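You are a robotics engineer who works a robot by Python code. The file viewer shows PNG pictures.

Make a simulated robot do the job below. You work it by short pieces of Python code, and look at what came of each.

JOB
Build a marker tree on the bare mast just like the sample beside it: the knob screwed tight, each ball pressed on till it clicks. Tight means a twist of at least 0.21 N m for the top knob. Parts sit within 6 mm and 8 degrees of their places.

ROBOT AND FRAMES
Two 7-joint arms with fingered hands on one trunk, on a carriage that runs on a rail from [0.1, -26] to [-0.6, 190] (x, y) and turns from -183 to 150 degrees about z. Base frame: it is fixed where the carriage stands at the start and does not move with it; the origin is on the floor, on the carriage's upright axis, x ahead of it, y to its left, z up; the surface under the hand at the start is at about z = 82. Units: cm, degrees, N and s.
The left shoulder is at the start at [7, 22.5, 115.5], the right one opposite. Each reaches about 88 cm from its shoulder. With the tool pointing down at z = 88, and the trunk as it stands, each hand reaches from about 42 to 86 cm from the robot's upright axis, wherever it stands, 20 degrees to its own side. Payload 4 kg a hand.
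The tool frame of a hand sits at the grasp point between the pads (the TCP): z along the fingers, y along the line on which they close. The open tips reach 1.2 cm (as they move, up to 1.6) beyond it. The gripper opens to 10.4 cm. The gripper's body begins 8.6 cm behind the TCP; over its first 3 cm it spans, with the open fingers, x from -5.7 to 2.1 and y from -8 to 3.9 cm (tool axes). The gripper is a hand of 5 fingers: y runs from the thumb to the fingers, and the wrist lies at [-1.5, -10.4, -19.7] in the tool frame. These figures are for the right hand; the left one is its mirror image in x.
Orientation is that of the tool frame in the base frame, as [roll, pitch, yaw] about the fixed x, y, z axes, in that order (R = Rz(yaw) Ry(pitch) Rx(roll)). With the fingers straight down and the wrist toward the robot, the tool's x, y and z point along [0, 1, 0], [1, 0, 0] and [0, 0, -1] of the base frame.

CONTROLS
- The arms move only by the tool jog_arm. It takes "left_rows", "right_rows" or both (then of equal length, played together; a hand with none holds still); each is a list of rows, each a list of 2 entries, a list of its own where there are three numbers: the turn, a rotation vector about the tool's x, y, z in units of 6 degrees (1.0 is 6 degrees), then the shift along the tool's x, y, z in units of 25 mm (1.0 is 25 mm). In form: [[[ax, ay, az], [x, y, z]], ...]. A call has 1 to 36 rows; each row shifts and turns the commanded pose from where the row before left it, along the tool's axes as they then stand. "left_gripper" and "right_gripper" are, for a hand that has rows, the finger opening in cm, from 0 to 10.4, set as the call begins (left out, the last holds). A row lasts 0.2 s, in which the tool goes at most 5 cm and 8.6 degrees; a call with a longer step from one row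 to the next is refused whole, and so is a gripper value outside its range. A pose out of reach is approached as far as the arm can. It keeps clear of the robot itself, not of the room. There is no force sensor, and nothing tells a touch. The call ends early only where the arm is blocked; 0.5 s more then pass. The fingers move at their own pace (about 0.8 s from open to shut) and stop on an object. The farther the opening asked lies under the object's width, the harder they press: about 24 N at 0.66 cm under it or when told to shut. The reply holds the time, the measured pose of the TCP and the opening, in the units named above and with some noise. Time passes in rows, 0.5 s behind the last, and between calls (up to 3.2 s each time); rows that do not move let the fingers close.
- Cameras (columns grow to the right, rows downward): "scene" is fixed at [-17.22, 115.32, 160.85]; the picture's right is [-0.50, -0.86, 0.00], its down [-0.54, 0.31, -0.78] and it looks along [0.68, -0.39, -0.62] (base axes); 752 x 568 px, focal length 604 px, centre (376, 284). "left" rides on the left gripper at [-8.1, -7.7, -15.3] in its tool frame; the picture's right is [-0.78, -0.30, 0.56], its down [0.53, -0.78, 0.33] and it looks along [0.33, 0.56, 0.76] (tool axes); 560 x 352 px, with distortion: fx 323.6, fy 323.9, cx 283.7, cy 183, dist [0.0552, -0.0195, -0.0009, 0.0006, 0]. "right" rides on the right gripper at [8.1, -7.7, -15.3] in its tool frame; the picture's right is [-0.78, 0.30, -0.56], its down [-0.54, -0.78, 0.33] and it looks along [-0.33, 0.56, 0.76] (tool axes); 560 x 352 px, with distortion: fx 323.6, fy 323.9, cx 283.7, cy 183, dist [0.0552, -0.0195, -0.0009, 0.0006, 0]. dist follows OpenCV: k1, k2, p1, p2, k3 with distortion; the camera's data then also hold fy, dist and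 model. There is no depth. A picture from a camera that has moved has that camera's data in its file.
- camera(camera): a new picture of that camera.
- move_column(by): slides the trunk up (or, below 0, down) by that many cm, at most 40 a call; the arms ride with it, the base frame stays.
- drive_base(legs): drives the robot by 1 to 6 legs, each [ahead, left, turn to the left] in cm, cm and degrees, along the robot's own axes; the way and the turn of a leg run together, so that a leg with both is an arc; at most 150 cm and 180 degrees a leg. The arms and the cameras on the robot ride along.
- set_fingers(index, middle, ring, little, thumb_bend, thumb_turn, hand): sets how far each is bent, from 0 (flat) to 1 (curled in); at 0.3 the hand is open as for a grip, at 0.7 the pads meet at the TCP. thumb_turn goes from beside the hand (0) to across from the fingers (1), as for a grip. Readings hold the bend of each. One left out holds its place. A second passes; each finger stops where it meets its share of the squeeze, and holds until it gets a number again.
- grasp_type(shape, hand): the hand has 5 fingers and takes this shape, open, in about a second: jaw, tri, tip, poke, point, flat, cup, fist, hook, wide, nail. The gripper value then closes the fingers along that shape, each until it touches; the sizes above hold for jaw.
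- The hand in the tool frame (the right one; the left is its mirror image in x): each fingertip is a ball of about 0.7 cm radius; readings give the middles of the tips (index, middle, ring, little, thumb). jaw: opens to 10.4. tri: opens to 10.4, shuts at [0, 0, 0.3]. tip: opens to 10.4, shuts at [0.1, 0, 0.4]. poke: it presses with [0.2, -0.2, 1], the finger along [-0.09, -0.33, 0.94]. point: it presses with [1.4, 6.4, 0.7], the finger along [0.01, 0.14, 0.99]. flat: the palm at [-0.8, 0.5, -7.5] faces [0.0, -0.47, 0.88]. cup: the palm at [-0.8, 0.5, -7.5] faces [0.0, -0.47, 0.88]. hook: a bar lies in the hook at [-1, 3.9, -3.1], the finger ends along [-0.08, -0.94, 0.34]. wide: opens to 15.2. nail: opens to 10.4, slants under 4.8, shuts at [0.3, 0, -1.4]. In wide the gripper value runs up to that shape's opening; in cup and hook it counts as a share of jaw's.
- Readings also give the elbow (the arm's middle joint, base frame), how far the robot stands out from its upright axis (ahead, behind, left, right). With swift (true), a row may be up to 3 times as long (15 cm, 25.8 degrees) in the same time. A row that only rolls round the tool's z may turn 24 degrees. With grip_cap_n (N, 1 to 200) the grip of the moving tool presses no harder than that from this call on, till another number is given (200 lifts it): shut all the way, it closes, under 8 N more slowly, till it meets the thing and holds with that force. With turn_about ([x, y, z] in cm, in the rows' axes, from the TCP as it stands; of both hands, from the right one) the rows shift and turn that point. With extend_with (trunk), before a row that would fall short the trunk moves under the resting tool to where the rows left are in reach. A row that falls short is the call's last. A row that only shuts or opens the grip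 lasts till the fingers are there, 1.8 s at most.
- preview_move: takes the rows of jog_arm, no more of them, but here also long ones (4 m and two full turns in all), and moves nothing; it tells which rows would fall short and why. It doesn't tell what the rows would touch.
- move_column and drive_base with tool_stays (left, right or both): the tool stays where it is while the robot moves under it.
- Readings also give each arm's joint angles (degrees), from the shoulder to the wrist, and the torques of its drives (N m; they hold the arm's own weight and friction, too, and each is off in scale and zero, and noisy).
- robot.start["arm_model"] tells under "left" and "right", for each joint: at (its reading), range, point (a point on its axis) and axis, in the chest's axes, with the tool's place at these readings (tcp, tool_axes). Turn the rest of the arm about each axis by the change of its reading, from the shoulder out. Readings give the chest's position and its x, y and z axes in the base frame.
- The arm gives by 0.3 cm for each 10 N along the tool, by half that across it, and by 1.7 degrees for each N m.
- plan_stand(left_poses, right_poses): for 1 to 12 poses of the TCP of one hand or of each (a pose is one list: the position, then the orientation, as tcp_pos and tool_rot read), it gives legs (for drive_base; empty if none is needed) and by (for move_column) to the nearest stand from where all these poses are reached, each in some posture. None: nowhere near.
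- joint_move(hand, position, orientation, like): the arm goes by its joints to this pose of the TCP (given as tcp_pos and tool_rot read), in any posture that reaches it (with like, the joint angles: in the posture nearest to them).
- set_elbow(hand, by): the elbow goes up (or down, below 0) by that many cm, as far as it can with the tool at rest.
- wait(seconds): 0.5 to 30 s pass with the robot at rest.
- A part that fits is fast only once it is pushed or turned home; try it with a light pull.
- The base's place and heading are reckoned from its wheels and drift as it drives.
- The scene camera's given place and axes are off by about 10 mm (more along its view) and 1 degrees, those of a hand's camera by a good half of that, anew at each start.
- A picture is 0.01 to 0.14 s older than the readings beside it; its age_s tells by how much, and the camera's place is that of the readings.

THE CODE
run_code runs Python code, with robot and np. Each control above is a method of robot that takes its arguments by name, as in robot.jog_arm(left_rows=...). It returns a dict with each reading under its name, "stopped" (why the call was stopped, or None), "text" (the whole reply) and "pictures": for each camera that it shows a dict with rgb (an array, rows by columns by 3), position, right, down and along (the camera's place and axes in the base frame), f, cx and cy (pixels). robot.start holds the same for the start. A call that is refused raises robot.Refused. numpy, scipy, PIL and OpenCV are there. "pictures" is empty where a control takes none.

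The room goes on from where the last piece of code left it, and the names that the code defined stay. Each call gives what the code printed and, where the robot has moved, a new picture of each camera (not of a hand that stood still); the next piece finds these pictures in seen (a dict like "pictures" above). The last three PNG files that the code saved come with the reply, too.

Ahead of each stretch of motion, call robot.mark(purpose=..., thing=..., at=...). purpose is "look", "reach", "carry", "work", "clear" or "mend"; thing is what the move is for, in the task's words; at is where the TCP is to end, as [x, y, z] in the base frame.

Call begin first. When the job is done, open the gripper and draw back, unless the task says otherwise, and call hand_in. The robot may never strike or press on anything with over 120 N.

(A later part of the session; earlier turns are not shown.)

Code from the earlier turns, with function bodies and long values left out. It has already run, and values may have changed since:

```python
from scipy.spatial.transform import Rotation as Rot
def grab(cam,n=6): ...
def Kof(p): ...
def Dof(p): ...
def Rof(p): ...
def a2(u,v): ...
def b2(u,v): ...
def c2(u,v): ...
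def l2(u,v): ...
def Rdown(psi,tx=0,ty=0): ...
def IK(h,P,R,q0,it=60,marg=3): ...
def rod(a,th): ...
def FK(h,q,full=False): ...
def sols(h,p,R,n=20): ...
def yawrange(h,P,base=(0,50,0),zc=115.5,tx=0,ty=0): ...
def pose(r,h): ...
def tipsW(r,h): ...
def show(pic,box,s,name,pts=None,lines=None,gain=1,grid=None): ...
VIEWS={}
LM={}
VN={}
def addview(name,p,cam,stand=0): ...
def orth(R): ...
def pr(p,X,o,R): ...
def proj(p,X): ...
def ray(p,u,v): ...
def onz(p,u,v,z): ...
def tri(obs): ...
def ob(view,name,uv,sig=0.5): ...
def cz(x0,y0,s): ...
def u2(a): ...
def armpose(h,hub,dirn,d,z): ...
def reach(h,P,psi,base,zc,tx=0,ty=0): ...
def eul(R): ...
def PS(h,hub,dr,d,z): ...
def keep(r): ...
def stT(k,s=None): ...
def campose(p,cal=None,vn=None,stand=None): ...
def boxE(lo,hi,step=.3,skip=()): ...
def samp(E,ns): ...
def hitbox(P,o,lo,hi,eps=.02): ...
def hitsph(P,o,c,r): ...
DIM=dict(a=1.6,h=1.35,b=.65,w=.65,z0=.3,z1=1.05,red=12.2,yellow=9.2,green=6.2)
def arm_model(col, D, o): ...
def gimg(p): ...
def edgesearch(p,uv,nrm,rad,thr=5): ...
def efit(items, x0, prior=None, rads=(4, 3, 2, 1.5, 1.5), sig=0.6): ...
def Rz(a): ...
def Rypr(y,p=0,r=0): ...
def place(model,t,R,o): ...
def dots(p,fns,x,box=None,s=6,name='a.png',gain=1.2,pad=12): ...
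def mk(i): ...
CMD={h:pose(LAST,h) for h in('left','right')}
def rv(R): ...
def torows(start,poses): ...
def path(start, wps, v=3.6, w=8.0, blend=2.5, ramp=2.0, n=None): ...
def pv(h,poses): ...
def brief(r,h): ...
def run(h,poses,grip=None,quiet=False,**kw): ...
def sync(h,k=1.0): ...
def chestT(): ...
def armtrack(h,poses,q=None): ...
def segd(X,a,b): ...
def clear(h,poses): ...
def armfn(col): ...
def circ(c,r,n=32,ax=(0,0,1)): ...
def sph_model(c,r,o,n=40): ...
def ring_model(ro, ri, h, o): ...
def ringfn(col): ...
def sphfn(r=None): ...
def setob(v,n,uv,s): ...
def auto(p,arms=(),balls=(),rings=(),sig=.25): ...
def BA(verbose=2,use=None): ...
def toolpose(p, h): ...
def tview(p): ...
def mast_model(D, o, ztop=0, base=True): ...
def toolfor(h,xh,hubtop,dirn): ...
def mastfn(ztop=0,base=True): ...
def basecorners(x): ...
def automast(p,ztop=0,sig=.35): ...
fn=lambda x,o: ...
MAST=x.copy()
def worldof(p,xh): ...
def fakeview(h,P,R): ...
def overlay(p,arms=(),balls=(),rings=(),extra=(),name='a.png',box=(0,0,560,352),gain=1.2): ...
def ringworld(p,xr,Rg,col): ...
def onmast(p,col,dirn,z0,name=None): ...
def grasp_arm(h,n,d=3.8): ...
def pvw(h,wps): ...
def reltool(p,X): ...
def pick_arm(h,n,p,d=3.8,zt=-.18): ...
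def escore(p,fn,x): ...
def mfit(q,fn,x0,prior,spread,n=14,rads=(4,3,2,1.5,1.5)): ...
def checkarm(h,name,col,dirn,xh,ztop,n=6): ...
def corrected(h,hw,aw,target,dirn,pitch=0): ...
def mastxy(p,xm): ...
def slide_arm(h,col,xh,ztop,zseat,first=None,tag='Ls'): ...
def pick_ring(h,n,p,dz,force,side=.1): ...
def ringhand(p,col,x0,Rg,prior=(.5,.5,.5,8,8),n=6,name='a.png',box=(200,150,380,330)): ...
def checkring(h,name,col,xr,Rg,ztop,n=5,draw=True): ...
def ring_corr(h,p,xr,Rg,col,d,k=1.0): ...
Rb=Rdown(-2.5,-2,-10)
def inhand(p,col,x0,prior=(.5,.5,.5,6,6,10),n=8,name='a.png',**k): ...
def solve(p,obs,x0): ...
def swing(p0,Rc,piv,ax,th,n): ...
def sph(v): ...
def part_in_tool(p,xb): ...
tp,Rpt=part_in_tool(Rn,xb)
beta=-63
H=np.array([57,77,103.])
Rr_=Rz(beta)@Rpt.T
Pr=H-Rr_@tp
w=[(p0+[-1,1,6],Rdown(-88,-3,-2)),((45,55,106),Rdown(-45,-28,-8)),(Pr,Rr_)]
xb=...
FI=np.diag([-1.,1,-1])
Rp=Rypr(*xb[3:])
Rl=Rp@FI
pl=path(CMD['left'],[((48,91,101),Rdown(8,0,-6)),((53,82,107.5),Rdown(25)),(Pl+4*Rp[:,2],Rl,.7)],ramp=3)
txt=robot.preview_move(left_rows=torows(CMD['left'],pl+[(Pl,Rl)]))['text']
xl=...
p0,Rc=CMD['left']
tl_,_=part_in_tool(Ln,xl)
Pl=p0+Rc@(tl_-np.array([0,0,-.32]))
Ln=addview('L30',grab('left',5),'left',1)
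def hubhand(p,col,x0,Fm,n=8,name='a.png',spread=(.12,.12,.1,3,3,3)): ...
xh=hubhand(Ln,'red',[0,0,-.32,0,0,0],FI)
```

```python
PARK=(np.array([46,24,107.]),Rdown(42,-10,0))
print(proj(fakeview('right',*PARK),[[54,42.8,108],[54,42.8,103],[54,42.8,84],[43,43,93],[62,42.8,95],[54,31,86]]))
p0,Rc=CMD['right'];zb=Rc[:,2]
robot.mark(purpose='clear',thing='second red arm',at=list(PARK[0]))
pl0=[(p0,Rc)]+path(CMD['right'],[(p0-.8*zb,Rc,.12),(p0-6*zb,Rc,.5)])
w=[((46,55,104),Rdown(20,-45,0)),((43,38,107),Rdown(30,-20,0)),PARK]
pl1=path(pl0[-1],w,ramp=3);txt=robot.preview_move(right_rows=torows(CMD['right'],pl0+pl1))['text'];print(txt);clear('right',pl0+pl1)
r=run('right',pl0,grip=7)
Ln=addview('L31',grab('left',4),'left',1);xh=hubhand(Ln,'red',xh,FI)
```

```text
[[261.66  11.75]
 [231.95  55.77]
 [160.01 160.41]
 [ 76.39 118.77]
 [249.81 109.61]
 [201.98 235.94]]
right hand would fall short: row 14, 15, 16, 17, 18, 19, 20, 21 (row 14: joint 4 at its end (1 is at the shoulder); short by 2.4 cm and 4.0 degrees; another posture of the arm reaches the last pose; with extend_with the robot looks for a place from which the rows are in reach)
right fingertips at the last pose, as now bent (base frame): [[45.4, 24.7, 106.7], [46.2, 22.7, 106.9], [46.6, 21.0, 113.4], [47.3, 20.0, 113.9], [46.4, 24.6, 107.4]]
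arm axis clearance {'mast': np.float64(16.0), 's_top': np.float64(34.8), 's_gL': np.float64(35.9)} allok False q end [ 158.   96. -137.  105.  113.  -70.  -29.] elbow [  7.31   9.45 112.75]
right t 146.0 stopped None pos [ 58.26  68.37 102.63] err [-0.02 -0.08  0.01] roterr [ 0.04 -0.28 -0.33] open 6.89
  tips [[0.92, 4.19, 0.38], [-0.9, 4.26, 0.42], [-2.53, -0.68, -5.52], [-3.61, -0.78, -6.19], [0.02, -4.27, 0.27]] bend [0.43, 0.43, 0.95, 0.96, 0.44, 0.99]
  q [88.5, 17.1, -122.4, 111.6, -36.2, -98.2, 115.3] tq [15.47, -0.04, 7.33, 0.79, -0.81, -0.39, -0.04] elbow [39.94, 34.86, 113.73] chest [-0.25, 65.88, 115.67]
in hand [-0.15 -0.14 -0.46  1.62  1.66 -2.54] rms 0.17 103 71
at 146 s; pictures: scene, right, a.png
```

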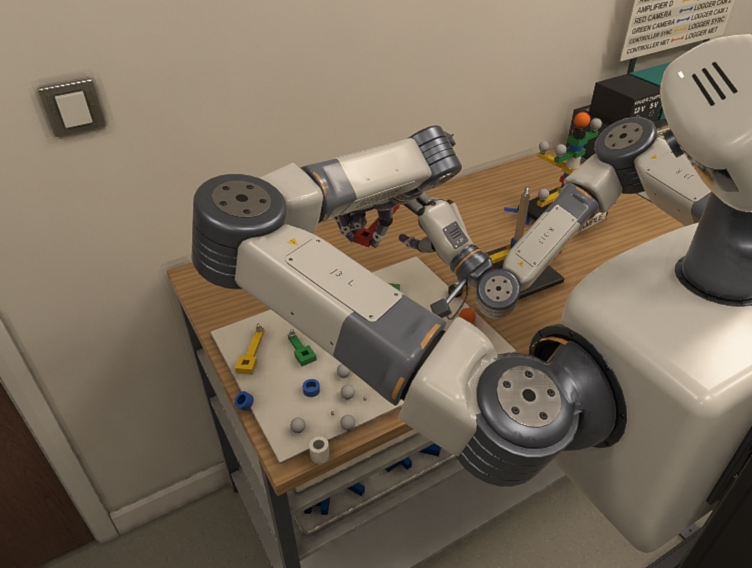

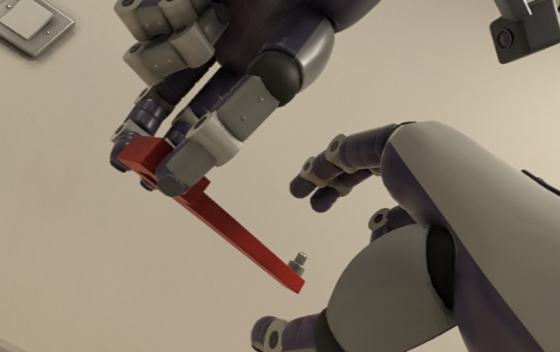

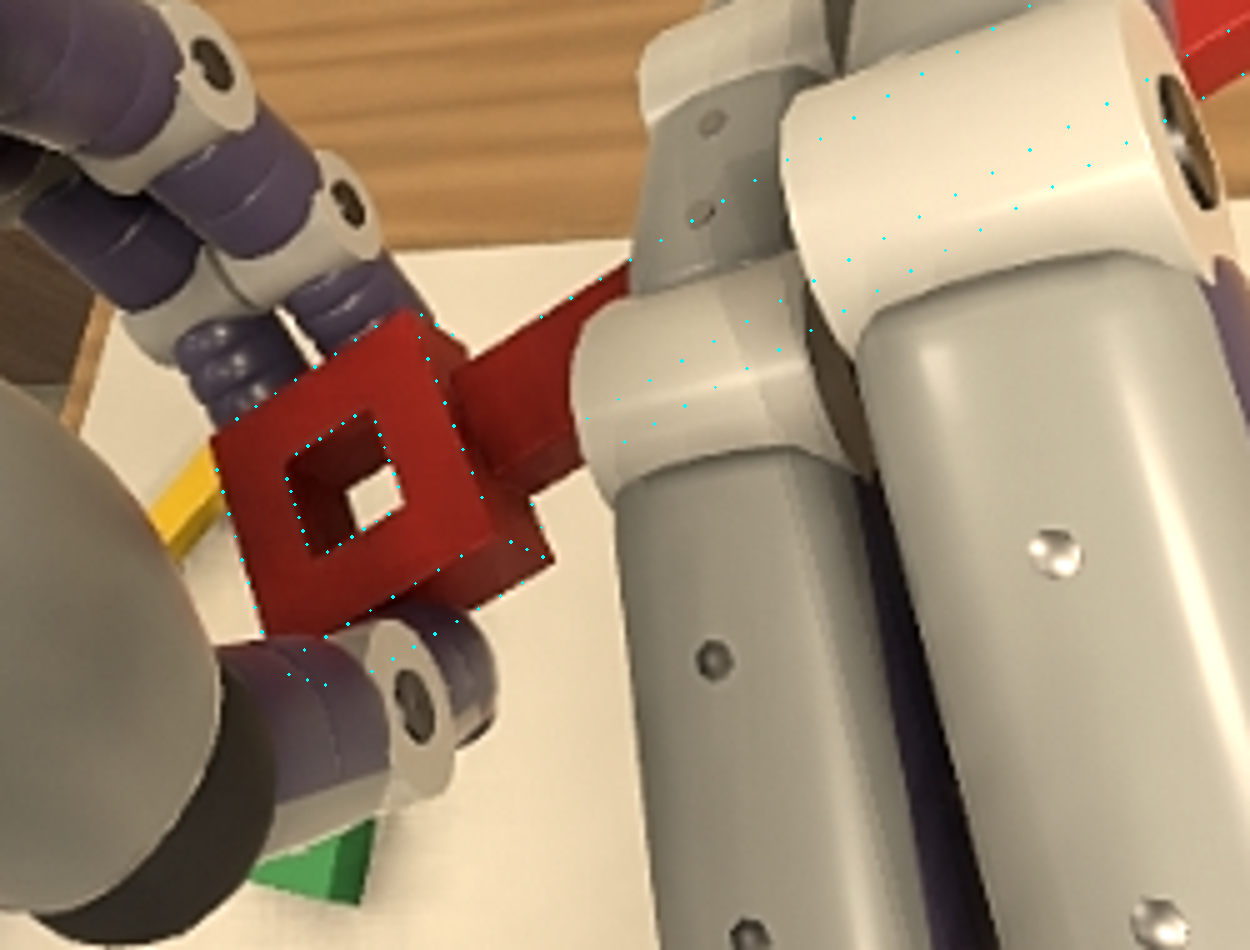

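```python
p0,Rc=CMD['right']
w=[((57,60,103),Rdown(15,-62,-6)),((53,49,110.5),Rdown(12,-28,0)),((49,34,109.5),Rdown(25,-12,0)),PARK]
pl1=path(CMD['right'],w,ramp=3);txt=robot.preview_move(right_rows=torows(CMD['right'],pl1))['text'];print(txt);clear('right',pl1)
print('min tips z near mast',min((P_+R_@np.array([0,-4.3,.3]))[2] for P_,R_ in pl1 if abs(P_[1]-43)<7))
if 'every row' in txt:
    r=run('right',pl1,grip=4.5)
    RP=addview('RP1',grab('right',6),'right',1);print(automast(RP,7))
```

```text
every row is in reach
right fingertips at the last pose, as now bent (base frame): [[48.6, 27.4, 107.3], [49.8, 26.0, 107.3], [46.5, 20.9, 112.4], [47.1, 20.0, 112.9], [43.0, 21.1, 105.9]]
arm axis clearance {'mast': np.float64(16.2), 's_top': np.float64(32.1), 's_gL': np.float64(31.3)} allok True q end [ 159.   96. -138.  106.  112.  -70.  -30.] elbow [  7.29   9.46 112.8 ]
min tips z near mast 107.64950307225952
right t 150.0 stopped None pos [ 46.05  23.72 107.14] err [ 0.05 -0.28  0.14] roterr [-0.22 -0.06  0.1 ] open 4.56
  tips [[0.87, 2.92, 0.47], [-0.89, 2.96, 0.41], [-2.49, -0.65, -5.56], [-3.66, -0.77, -6.09], [0.01, -3.03, 0.32]] bend [0.53, 0.53, 0.95, 0.96, 0.52, 1.0]
  q [134.9, 94.5, -116.2, 105.3, 115.1, -67.6, -31.1] tq [5.32, -10.65, 7.97, -0.46, 0.34, 0.75, -0.06] elbow [6.9, 9.13, 114.03] chest [-0.22, 65.85, 115.45]
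RP1 mast [54.24 42.85 83.34 -2.19] 0.19 207
[54.24 42.85 83.34 -2.19]
at 150 s; pictures: scene, right
```

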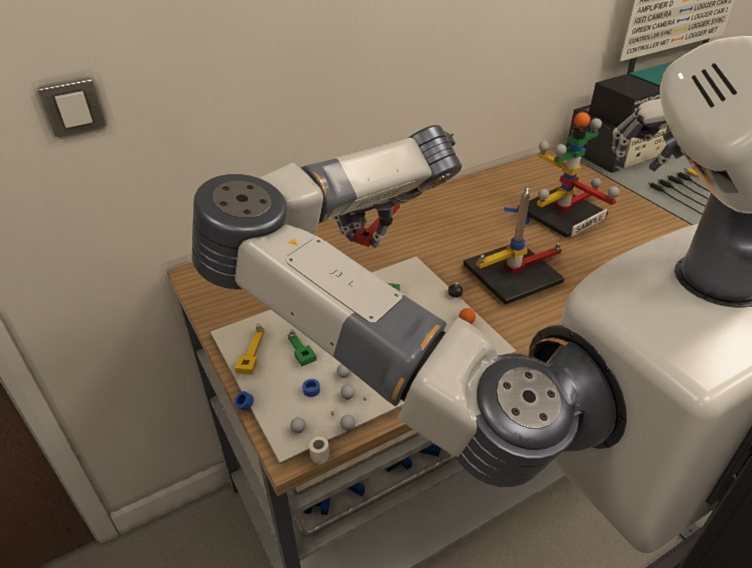

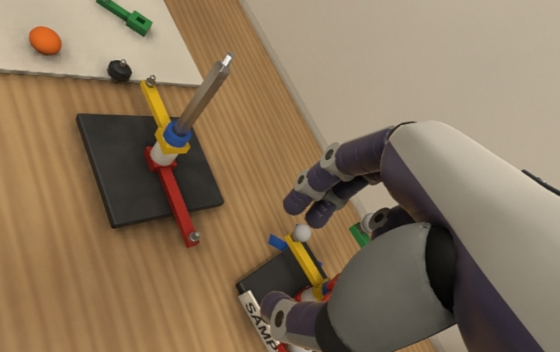

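```python
def toolfor2(xh,Fm,hubtop,dirn):
    Rp=Fm@Rypr(*xh[3:6]);Rt=Rz(dirn)@Rp.T;return np.array(hubtop)-Rt@xh[:3],Rt
def worldof2(p,xh,Fm):
    o,R=campose(p);ot,Rt=campose(tview(p));A=R.T@Rt
    return A@(xh[:3]-ot)+o,Rot.from_matrix(A@Fm@Rypr(*xh[3:6])).as_euler('ZYX',degrees=True)
def parkview():
    p=addview('RPn'+str(len(VIEWS)),grab('right',5),'right',1)
    # pin this picture to the mast model
    return p
def checkhub(h,name,col,dirn,xh,Fm,ztop):
    p=addview(name,grab(h,5),h,1);xh=hubhand(p,col,xh,Fm,name=None);hw,aw=worldof2(p,xh,Fm)
    xm=efit([(p,mastfn(ztop))],MAST,prior=[.5,.5,.02,.5],rads=(4,3,2,1.5));mx=mastxy(p,xm);print('hub',hw,aw,'mast in this view',xm,round(efit.rms,2),efit.n)
    print('hub-mast',hw[:2]-mx,'dyaw',(aw[0]-dirn-MAST[3]+180)%360-180)
    dots(p,[lambda x,o:mastfn(ztop)(xm,o),lambda x,o:armfn(col)(np.r_[hw,aw],o)],None,box=(220,150,470,352),name='a.png',gain=1.3)
    if h=='left':
        q=parkview();xm2=efit([(q,mastfn(ztop))],MAST,prior=[.5,.5,.02,.5],rads=(4,3,2,1.5))
        x2=mfit(q,armfn(col),np.r_[hw,aw],[.3,.3,.3,3,3,3],[.1,.1,.1,1,1,1],4);print('right cam: hub',x2,round(mfit.score),'mast',xm2,'hub-mast',x2[:2]-mastxy(q,xm2))
        dots(q,[lambda x,o:armfn(col)(x2,o),lambda x,o:mastfn(ztop)(xm2,o)],None,box=(130,0,300,130),name='b.png',gain=1.3,s=7)
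    return p,xh,hw,aw,mx
MAST[3]=-2.45
robot.mark(purpose='carry',thing='second red arm',at=[54.1,42.9,96.6])
Pt,Rt=toolfor2(xh,FI,[MAST[0]+.05,MAST[1],106.3],MAST[3]+180)
pl=path(CMD['left'],[((56.5,70,107),Rdown(5)),((55,50,107),Rdown(-72)),(Pt,Rt,.8)],ramp=3);txt=robot.preview_move(left_rows=torows(CMD['left'],pl+[(Pt+[0,0,-10],Rt)]))['text'];print(txt);clear('left',pl)
if 'every row' in txt:
    r=run('left',pl)
    p,xh,hw,aw,mx=checkhub('left','L32','red',180,xh,FI,7)
```

```text
every row is in reach
left fingertips at the last pose, as now bent (base frame): [[53.3, 41.0, 95.5], [55.0, 40.9, 95.4], [57.0, 43.2, 102.2], [58.2, 43.4, 102.6], [54.4, 44.8, 95.4]]
arm axis clearance {'mast': np.float64(24.8), 's_top': np.float64(41.9), 's_gL': np.float64(40.2)} allok True q end [ 94. -11. -75.  49. 107. -71. -35.] elbow [ 39.6   79.8  118.09]
left t 154.5 stopped None pos [ 54.16  42.79 105.85] err [-0.14  0.08  0.01] roterr [-0.01  0.11  0.04] open 2.24
  tips [[-0.82, 1.82, 0.41], [0.86, 1.82, 0.42], [2.49, -0.43, -6.51], [3.78, -0.6, -6.98], [0.01, -2.14, 0.25]] bend [0.62, 0.62, 1.0, 1.0, 0.6, 1.0]
  q [97.7, -10.5, -83.0, 48.8, 116.1, -67.4, -36.6] tq [26.5, 0.72, 7.12, -0.92, 0.45, 1.03, 0.05] elbow [39.63, 80.29, 119.85] chest [-0.14, 65.83, 115.32]
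in hand [-0.19 -0.18 -0.53  1.13  1.83 -3.34] rms 0.14 137 108
hub [ 53.94  42.82 106.37] [176.97   0.14  -0.77] mast in this view [54.06 42.8  83.64 -2.3 ] 0.12 153
hub-mast [-0.13  0.03] dyaw -0.5819237697540984
right cam: hub [ 53.93  42.82 106.5  178.08   0.38   0.99] 90 mast [54.25 42.85 83.5  -2.3 ] hub-mast [-0.3  -0.02]
at 155 s; pictures: scene, left, a.png, b.png
```

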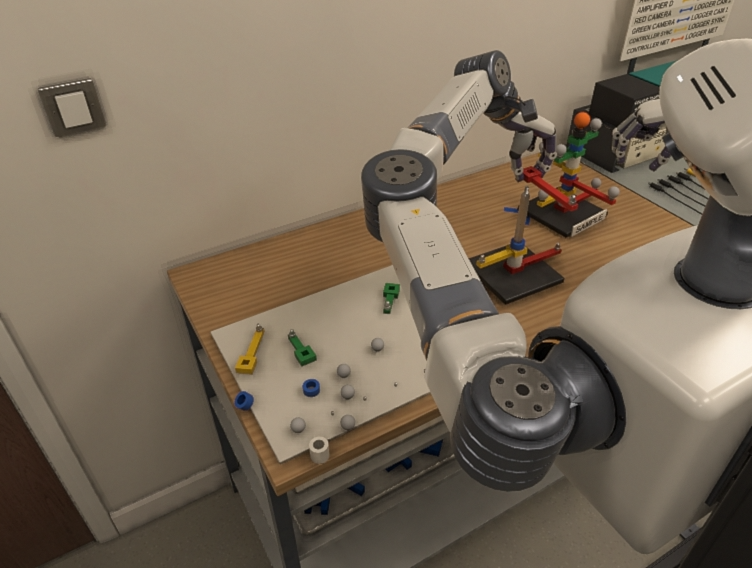

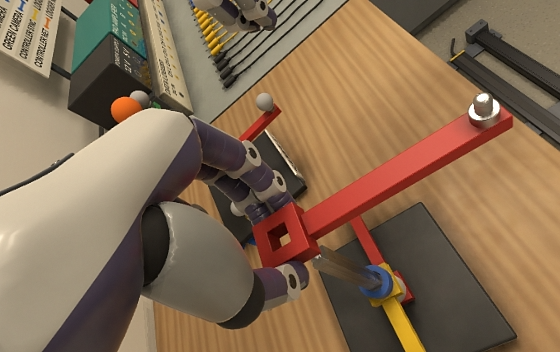

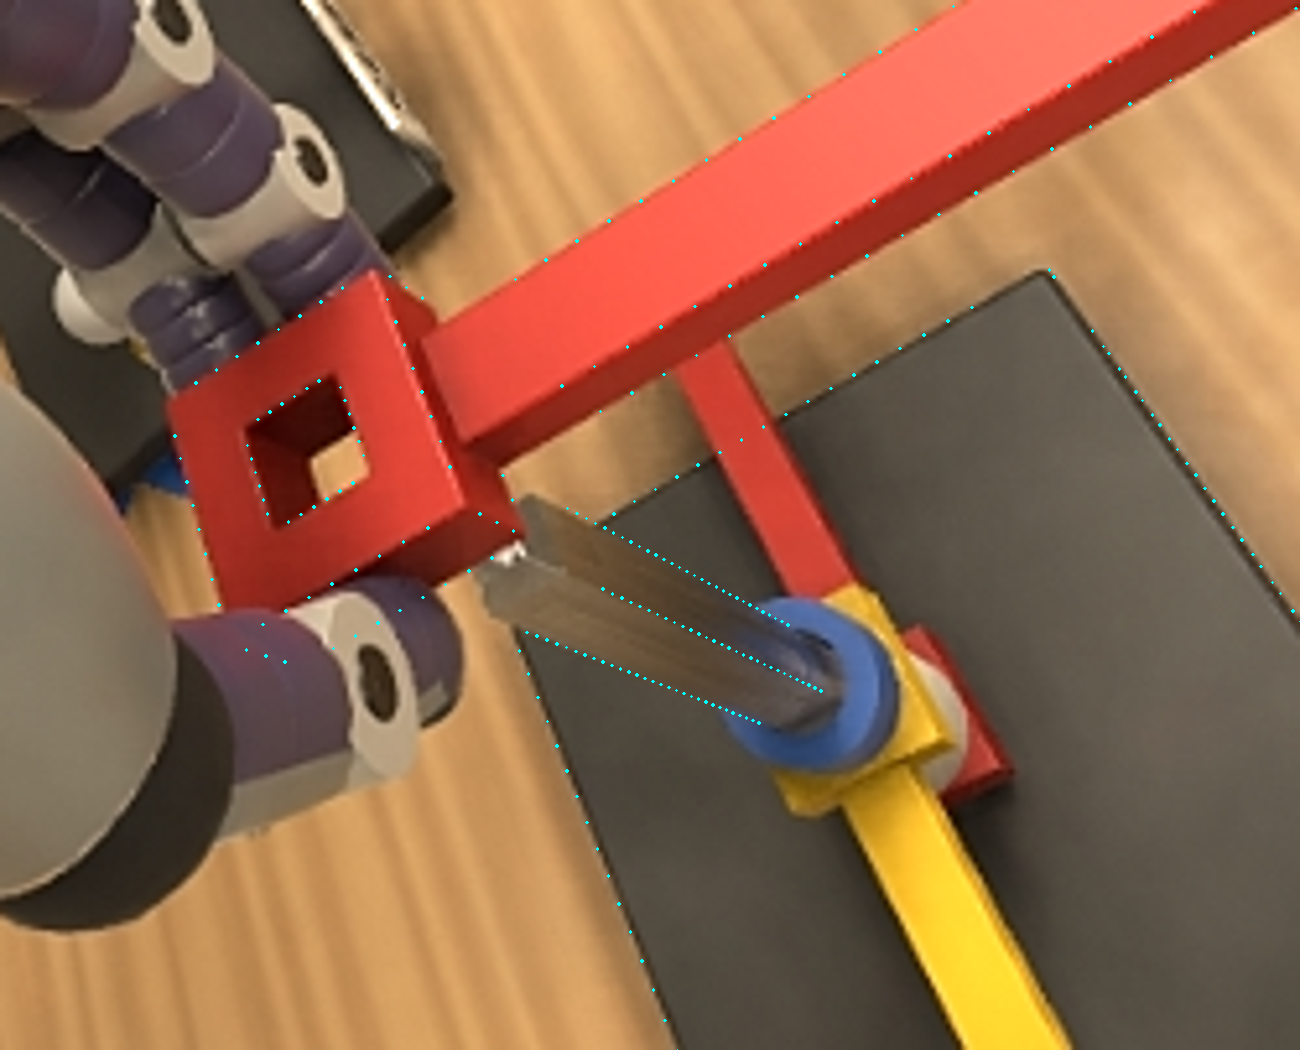

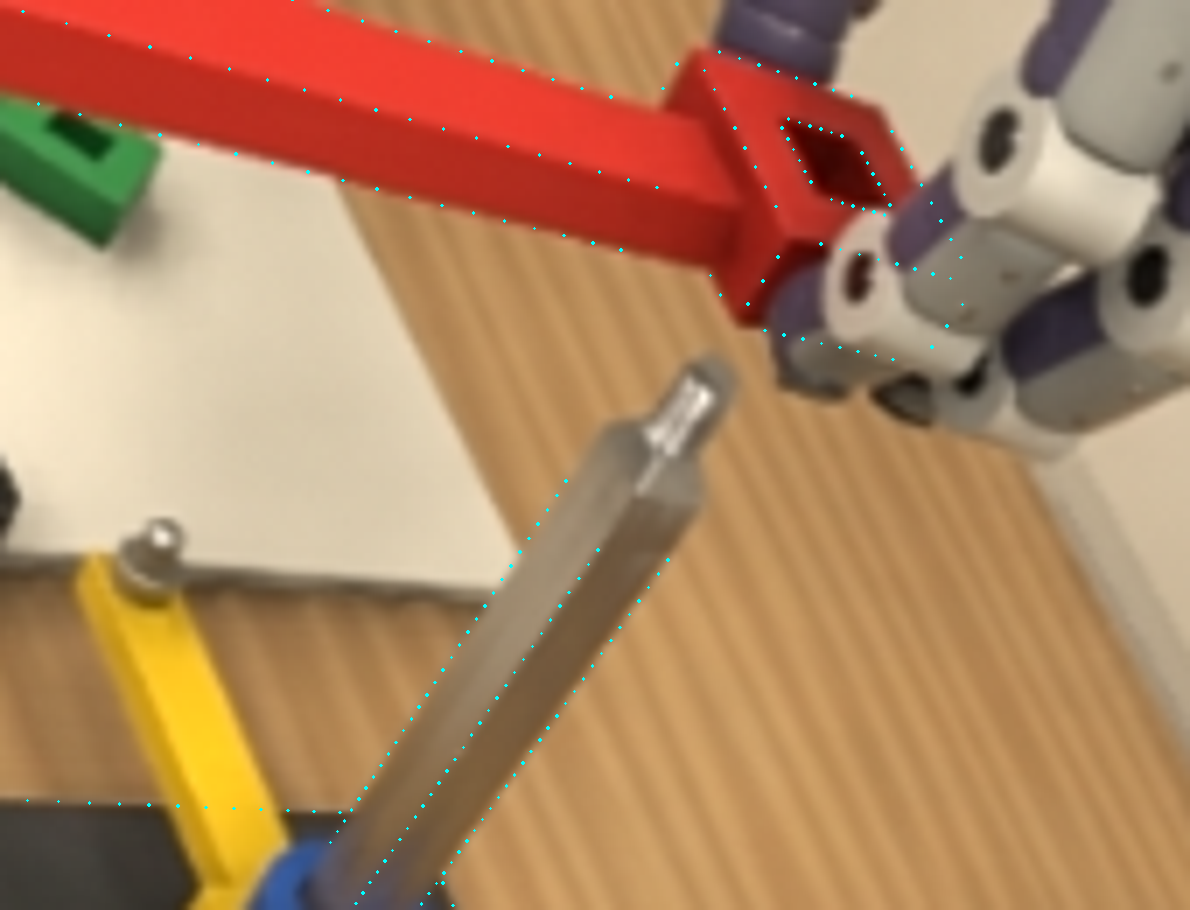

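```python
P1,R1_=corrected('left',hw,aw,[mx[0]+.05,mx[1],105.0],MAST[3]+180)
r=run('left',path(CMD['left'],[(P1,R1_,.3),(P1+[0,0,-1.85],R1_,.18)]))
p,xh,hw,aw,mx=checkhub('left','L33','red',180,xh,FI,7)
show(p,(240,190,340,285),10,'a.png',gain=1.5)
```

```text
left t 156.2 stopped None pos [ 54.53  42.77 102.64] err [0.05 0.09 0.02] roterr [ 0.07  0.08 -0.22] open 2.24
  tips [[-0.82, 1.82, 0.41], [0.86, 1.82, 0.42], [2.49, -0.43, -6.51], [3.78, -0.6, -6.98], [0.01, -2.14, 0.25]] bend [0.62, 0.62, 1.0, 1.0, 0.6, 1.0]
  q [93.9, -9.6, -83.7, 50.7, 114.0, -64.3, -37.0] tq [26.51, 0.32, 7.56, -1.0, 0.57, 1.01, 0.06] elbow [39.99, 80.78, 117.81] chest [-0.14, 65.85, 115.33]
in hand [-0.17 -0.16 -0.48  1.2   2.19 -3.54] rms 0.19 135 101
hub [ 54.23  42.67 102.99] [177.26   0.5   -0.15] mast in this view [54.12 42.75 83.57 -2.43] 0.13 147
hub-mast [ 0.11 -0.08] dyaw -0.294103190200957
right cam: hub [ 54.11  42.9  103.02 177.27   0.8    0.25] 103 mast [54.08 42.95 83.41 -2.23] hub-mast [ 0.07 -0.  ]
at 156 s; pictures: scene, left, b.png, a.png
```

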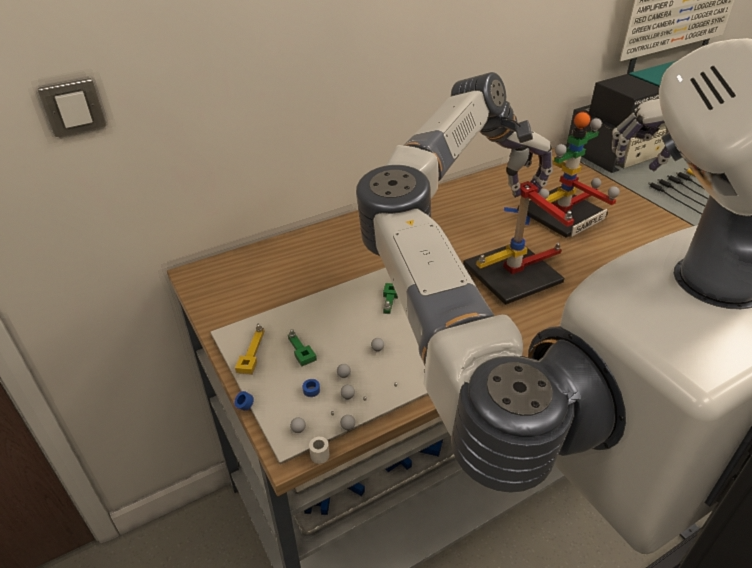

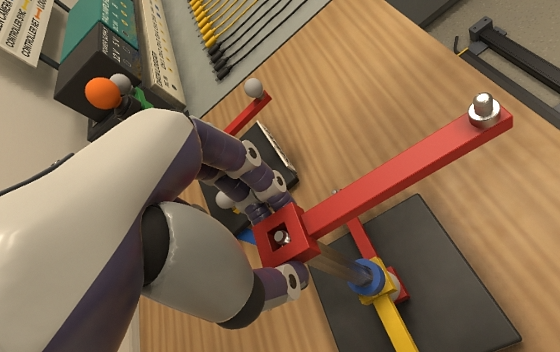

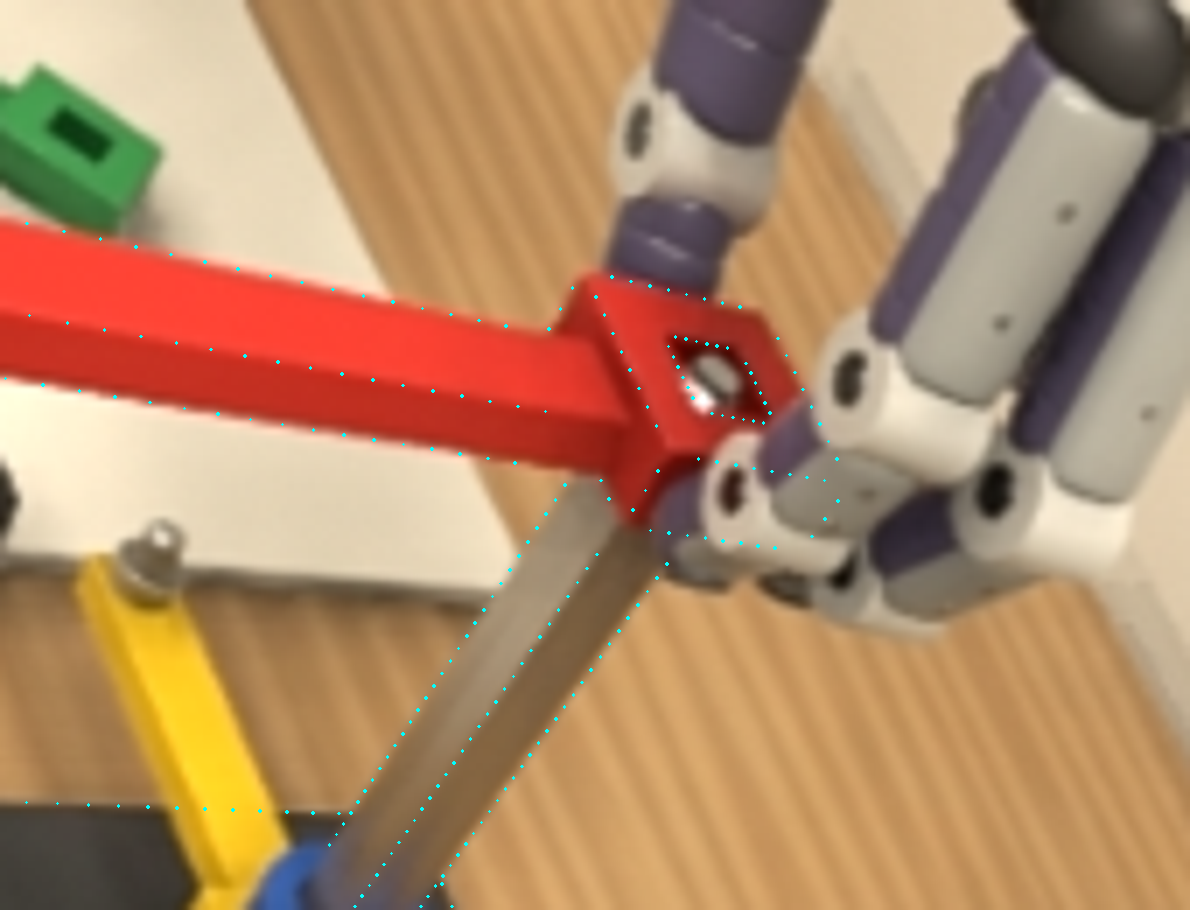

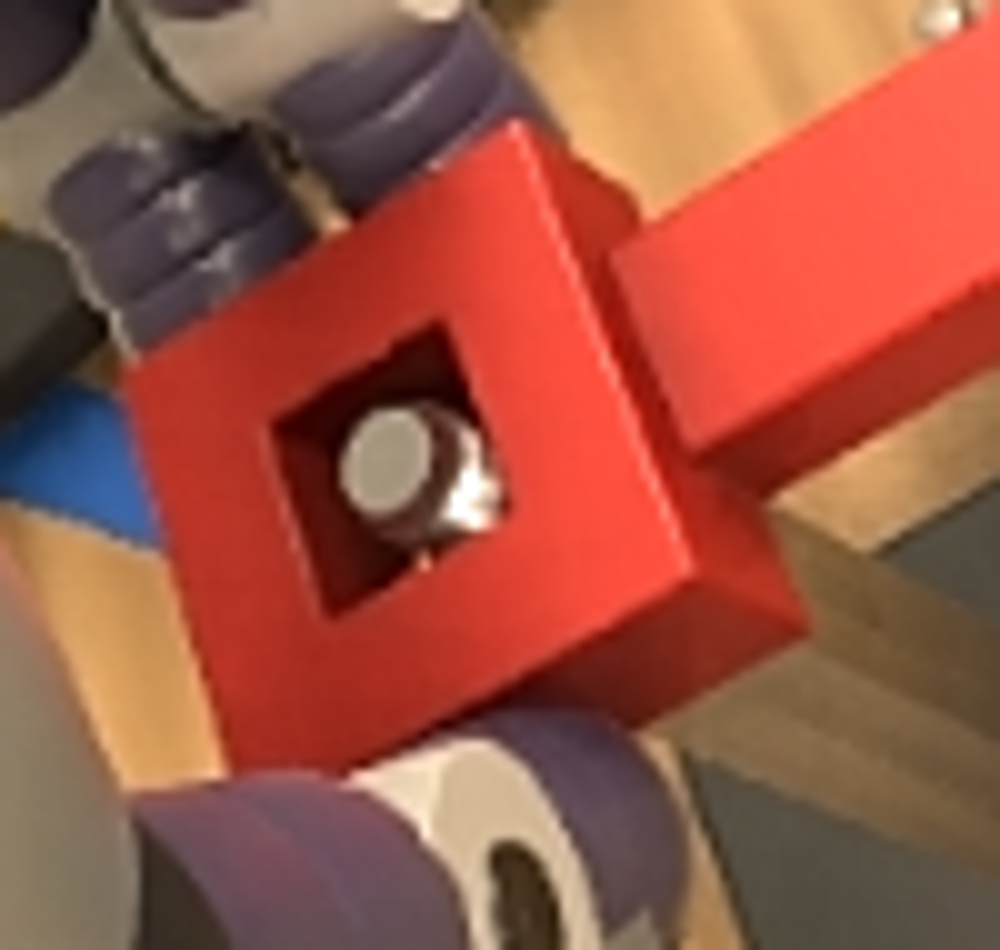

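```python
p0,Rc=CMD['left']
r=run('left',path(CMD['left'],[(p0+[-.03,.02,-2.5],Rc,.14)]))
p,xh,hw,aw,mx=checkhub('left','L34','red',180,xh,FI,7)
```

```text
left t 157.9 stopped None pos [ 54.47  42.68 100.12] err [ 0.02 -0.02  0.  ] roterr [ 0.07  0.08 -0.22] open 2.24
  tips [[-0.82, 1.82, 0.41], [0.86, 1.82, 0.42], [2.49, -0.43, -6.51], [3.78, -0.6, -6.98], [0.01, -2.14, 0.25]] bend [0.62, 0.62, 1.0, 1.0, 0.6, 1.0]
  q [91.5, -9.2, -84.3, 51.8, 112.5, -62.7, -37.4] tq [26.93, 0.68, 7.51, -0.3, 0.4, 1.2, 0.11] elbow [40.18, 80.7, 116.44] chest [-0.14, 65.84, 115.33]
in hand [-0.22 -0.19 -0.55  1.2   1.58 -3.91] rms 0.23 132 87
hub [ 54.15  42.65 100.72] [177.4   -0.27  -0.47] mast in this view [54.08 42.68 83.57 -2.27] 0.16 138
hub-mast [ 0.07 -0.03] dyaw -0.1533092615819669
right cam: hub [ 54.13  43.   100.6  177.06   1.17   0.64] 92 mast [54.08 42.95 83.4  -2.3 ] hub-mast [0.09 0.09]
at 158 s; pictures: scene, left, a.png, b.png
```

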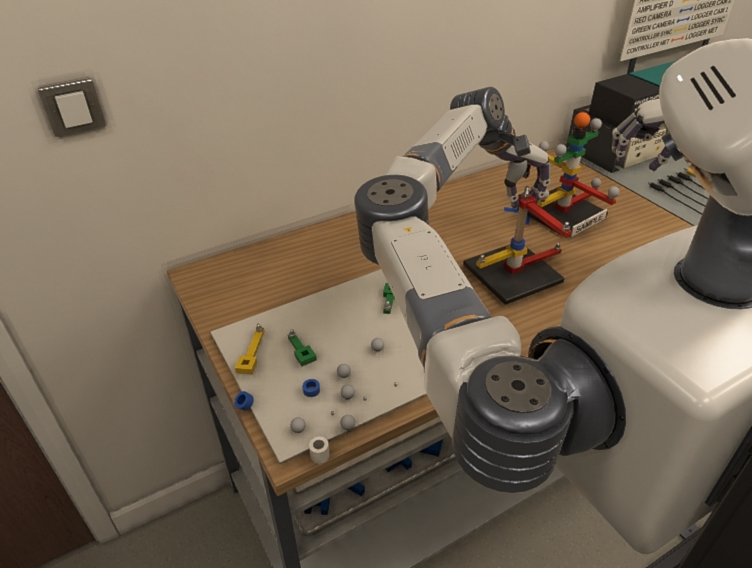

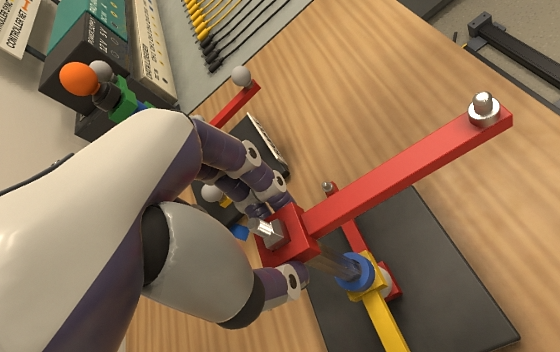

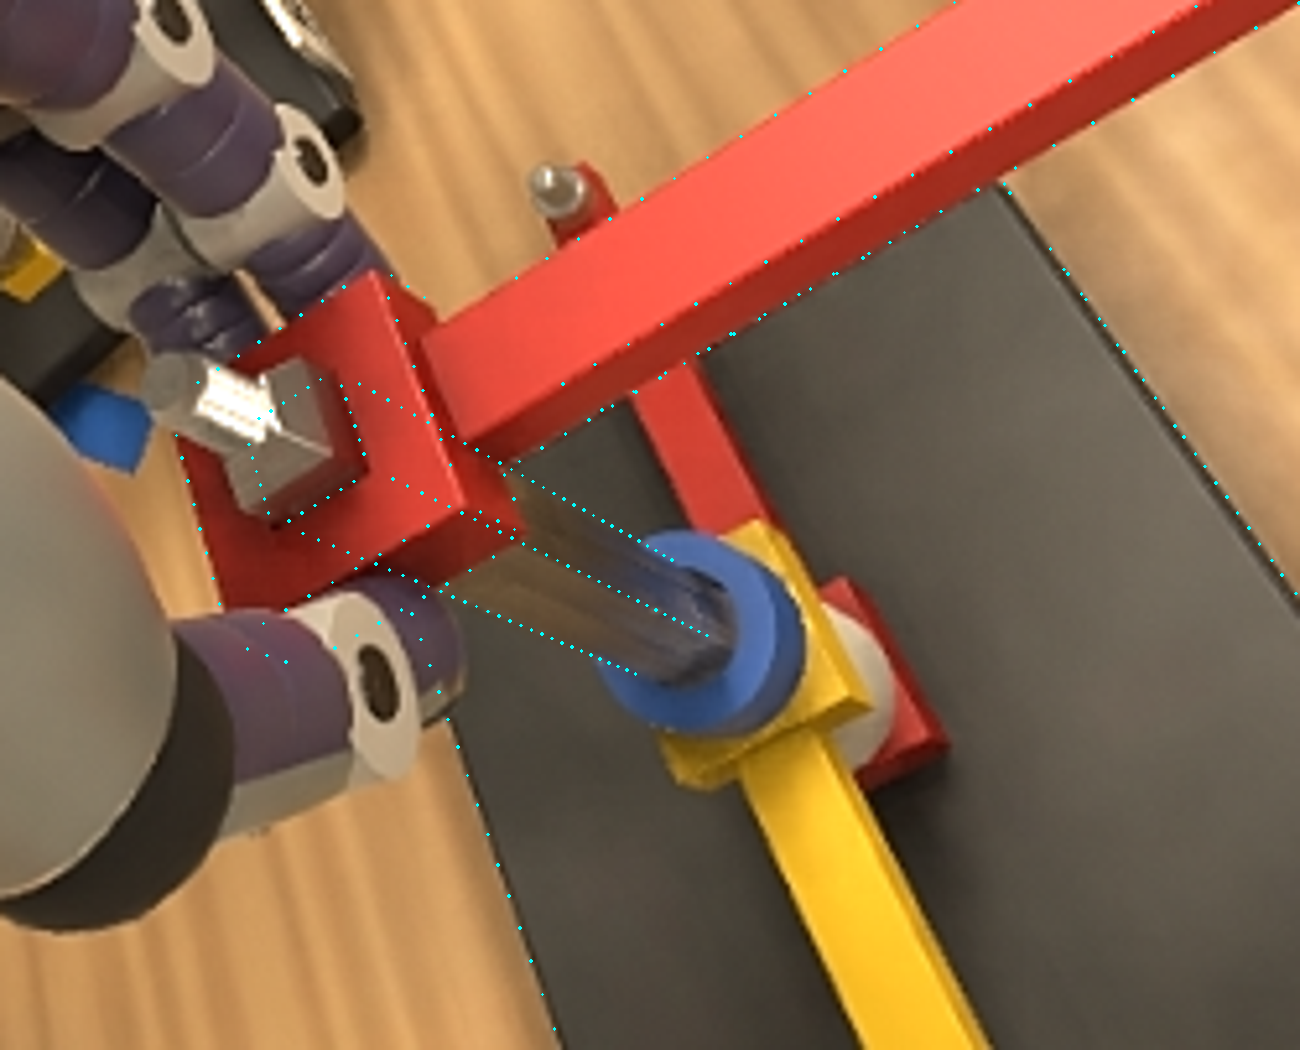

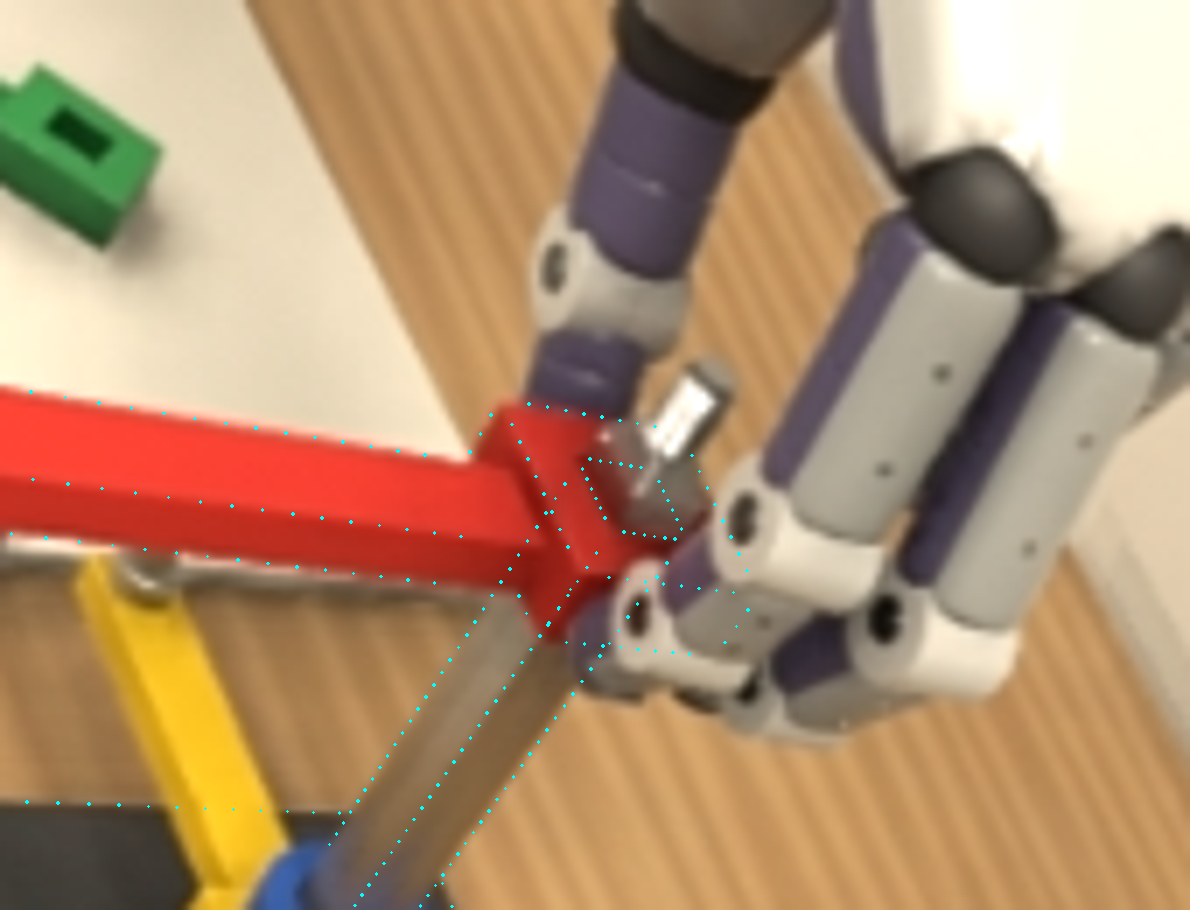

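```python
p0,Rc=CMD['left']
r=run('left',path(CMD['left'],[((p0[0],p0[1],96.7),Rc,.22)]))
p0,Rc=CMD['left']
robot.mark(purpose='clear',thing='second red arm',at=[54.3,47,106])
r=run('left',[(p0,Rc)]+path(CMD['left'],[((p0[0],p0[1],105),Rc,.6),((p0[0],p0[1]+4,106),Rc,.8)]),grip=4.4,quiet=True)
q=parkview();
for z in(91.8,):onmast(q,'red',180,z,name='a.png')
```

```text
left t 159.7 stopped None pos [54.37 42.63 96.66] err [-0.08 -0.07 -0.04] roterr [ 0.15 -0.13 -0.22] open 2.24
  tips [[-0.82, 1.82, 0.41], [0.86, 1.82, 0.42], [2.49, -0.43, -6.51], [3.78, -0.6, -6.98], [0.01, -2.14, 0.25]] bend [0.62, 0.62, 1.0, 1.0, 0.6, 1.0]
  q [89.4, -8.8, -87.3, 52.4, 113.1, -59.6, -38.7] tq [26.56, 0.27, 7.83, -0.7, 0.47, 1.03, 0.04] elbow [39.9, 81.29, 114.9] chest [-0.24, 65.92, 115.07]
hub top z, yaw, pitch [91.3   1.3  -4.99  0.01 -0.01] 0.29 43
at 163 s; pictures: scene, left, a.png
```

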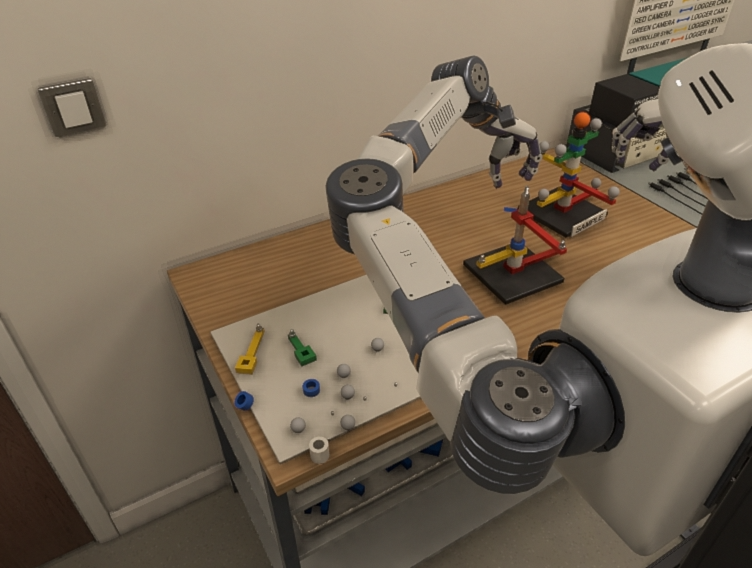

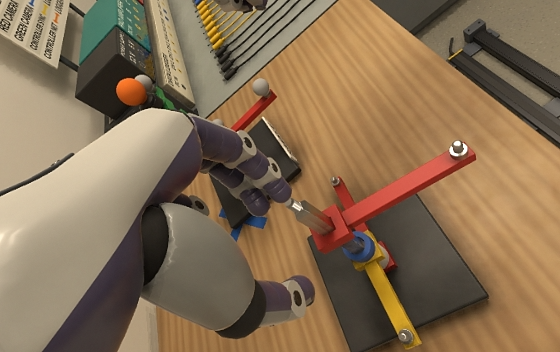

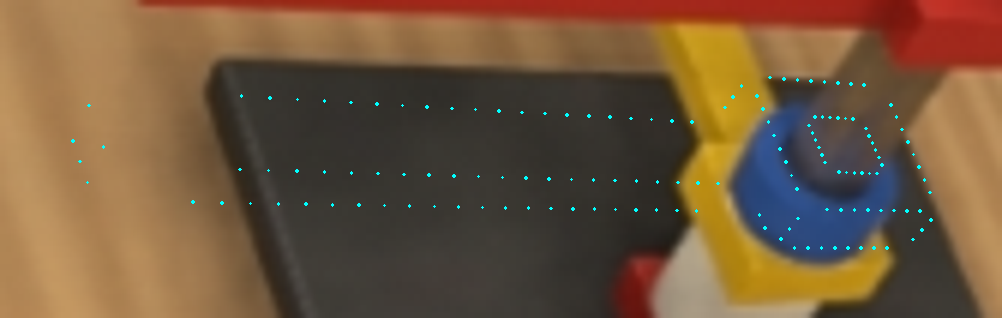

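```python
onmast(q,'red',180,97.2)
Pb=LM['b2']+[0,0,0.]
robot.mark(purpose='reach',thing='second blue spacer',at=list(Pb))
pl=path(CMD['left'],[((50,72,101),Rdown(-40,-1,-5)),(Pb+[0,0,4.5],Rb)],v=4.2,ramp=3);clear('left',pl)
r=run('left',pl)
L35=addview('L35',grab('left',5),'left',1);auto(L35,['g2'],['ball1','ball2','ball3'],['b2']);BA(0);print(LM['b2'],VN['L35'])
overlay(L35,['g2','y2'],['ball1','ball2','ball3'],['b2'])
```

```text
hub top z, yaw, pitch [97.09  0.53  1.75 -0.13  0.03] 0.18 135
arm axis clearance {'mast': np.float64(27.2), 's_top': np.float64(46.2), 's_gL': np.float64(44.1)} allok True q end [  99.   80. -115.  131.   48.  -48.   69.] elbow [ 14.45 121.51 115.16]
left t 166.2 stopped None pos [46.02 92.94 88.61] err [ 0.01  0.04 -0.11] roterr [ 0.1  -0.1   0.02] open 4.5
  tips [[-0.9, 2.92, 0.38], [0.86, 3.06, 0.47], [2.51, -0.68, -5.52], [3.62, -0.79, -6.19], [-0.03, -2.97, 0.28]] bend [0.53, 0.53, 0.95, 0.96, 0.53, 1.0]
  q [94.1, 80.2, -110.8, 131.2, 47.4, -47.9, 68.6] tq [11.6, -0.22, 7.77, -0.16, -0.56, 0.75, 0.02] elbow [14.55, 121.55, 114.95] chest [-0.17, 65.78, 115.14]
L35 [('g2', 0.2, 107.0, 0.3), ('ball1', 0.15, 44.0, 1.2), ('ball2', 0.14, 42.0, 1.2), ('ball3', 0.13, 43.0, 1.2), ('b2', 0.17, 98.0)]
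[46.01 92.89 84.22] [ 0.03  0.03  0.05 -0.03  0.06 -0.01]
at 166 s; pictures: scene, left, a.png
```

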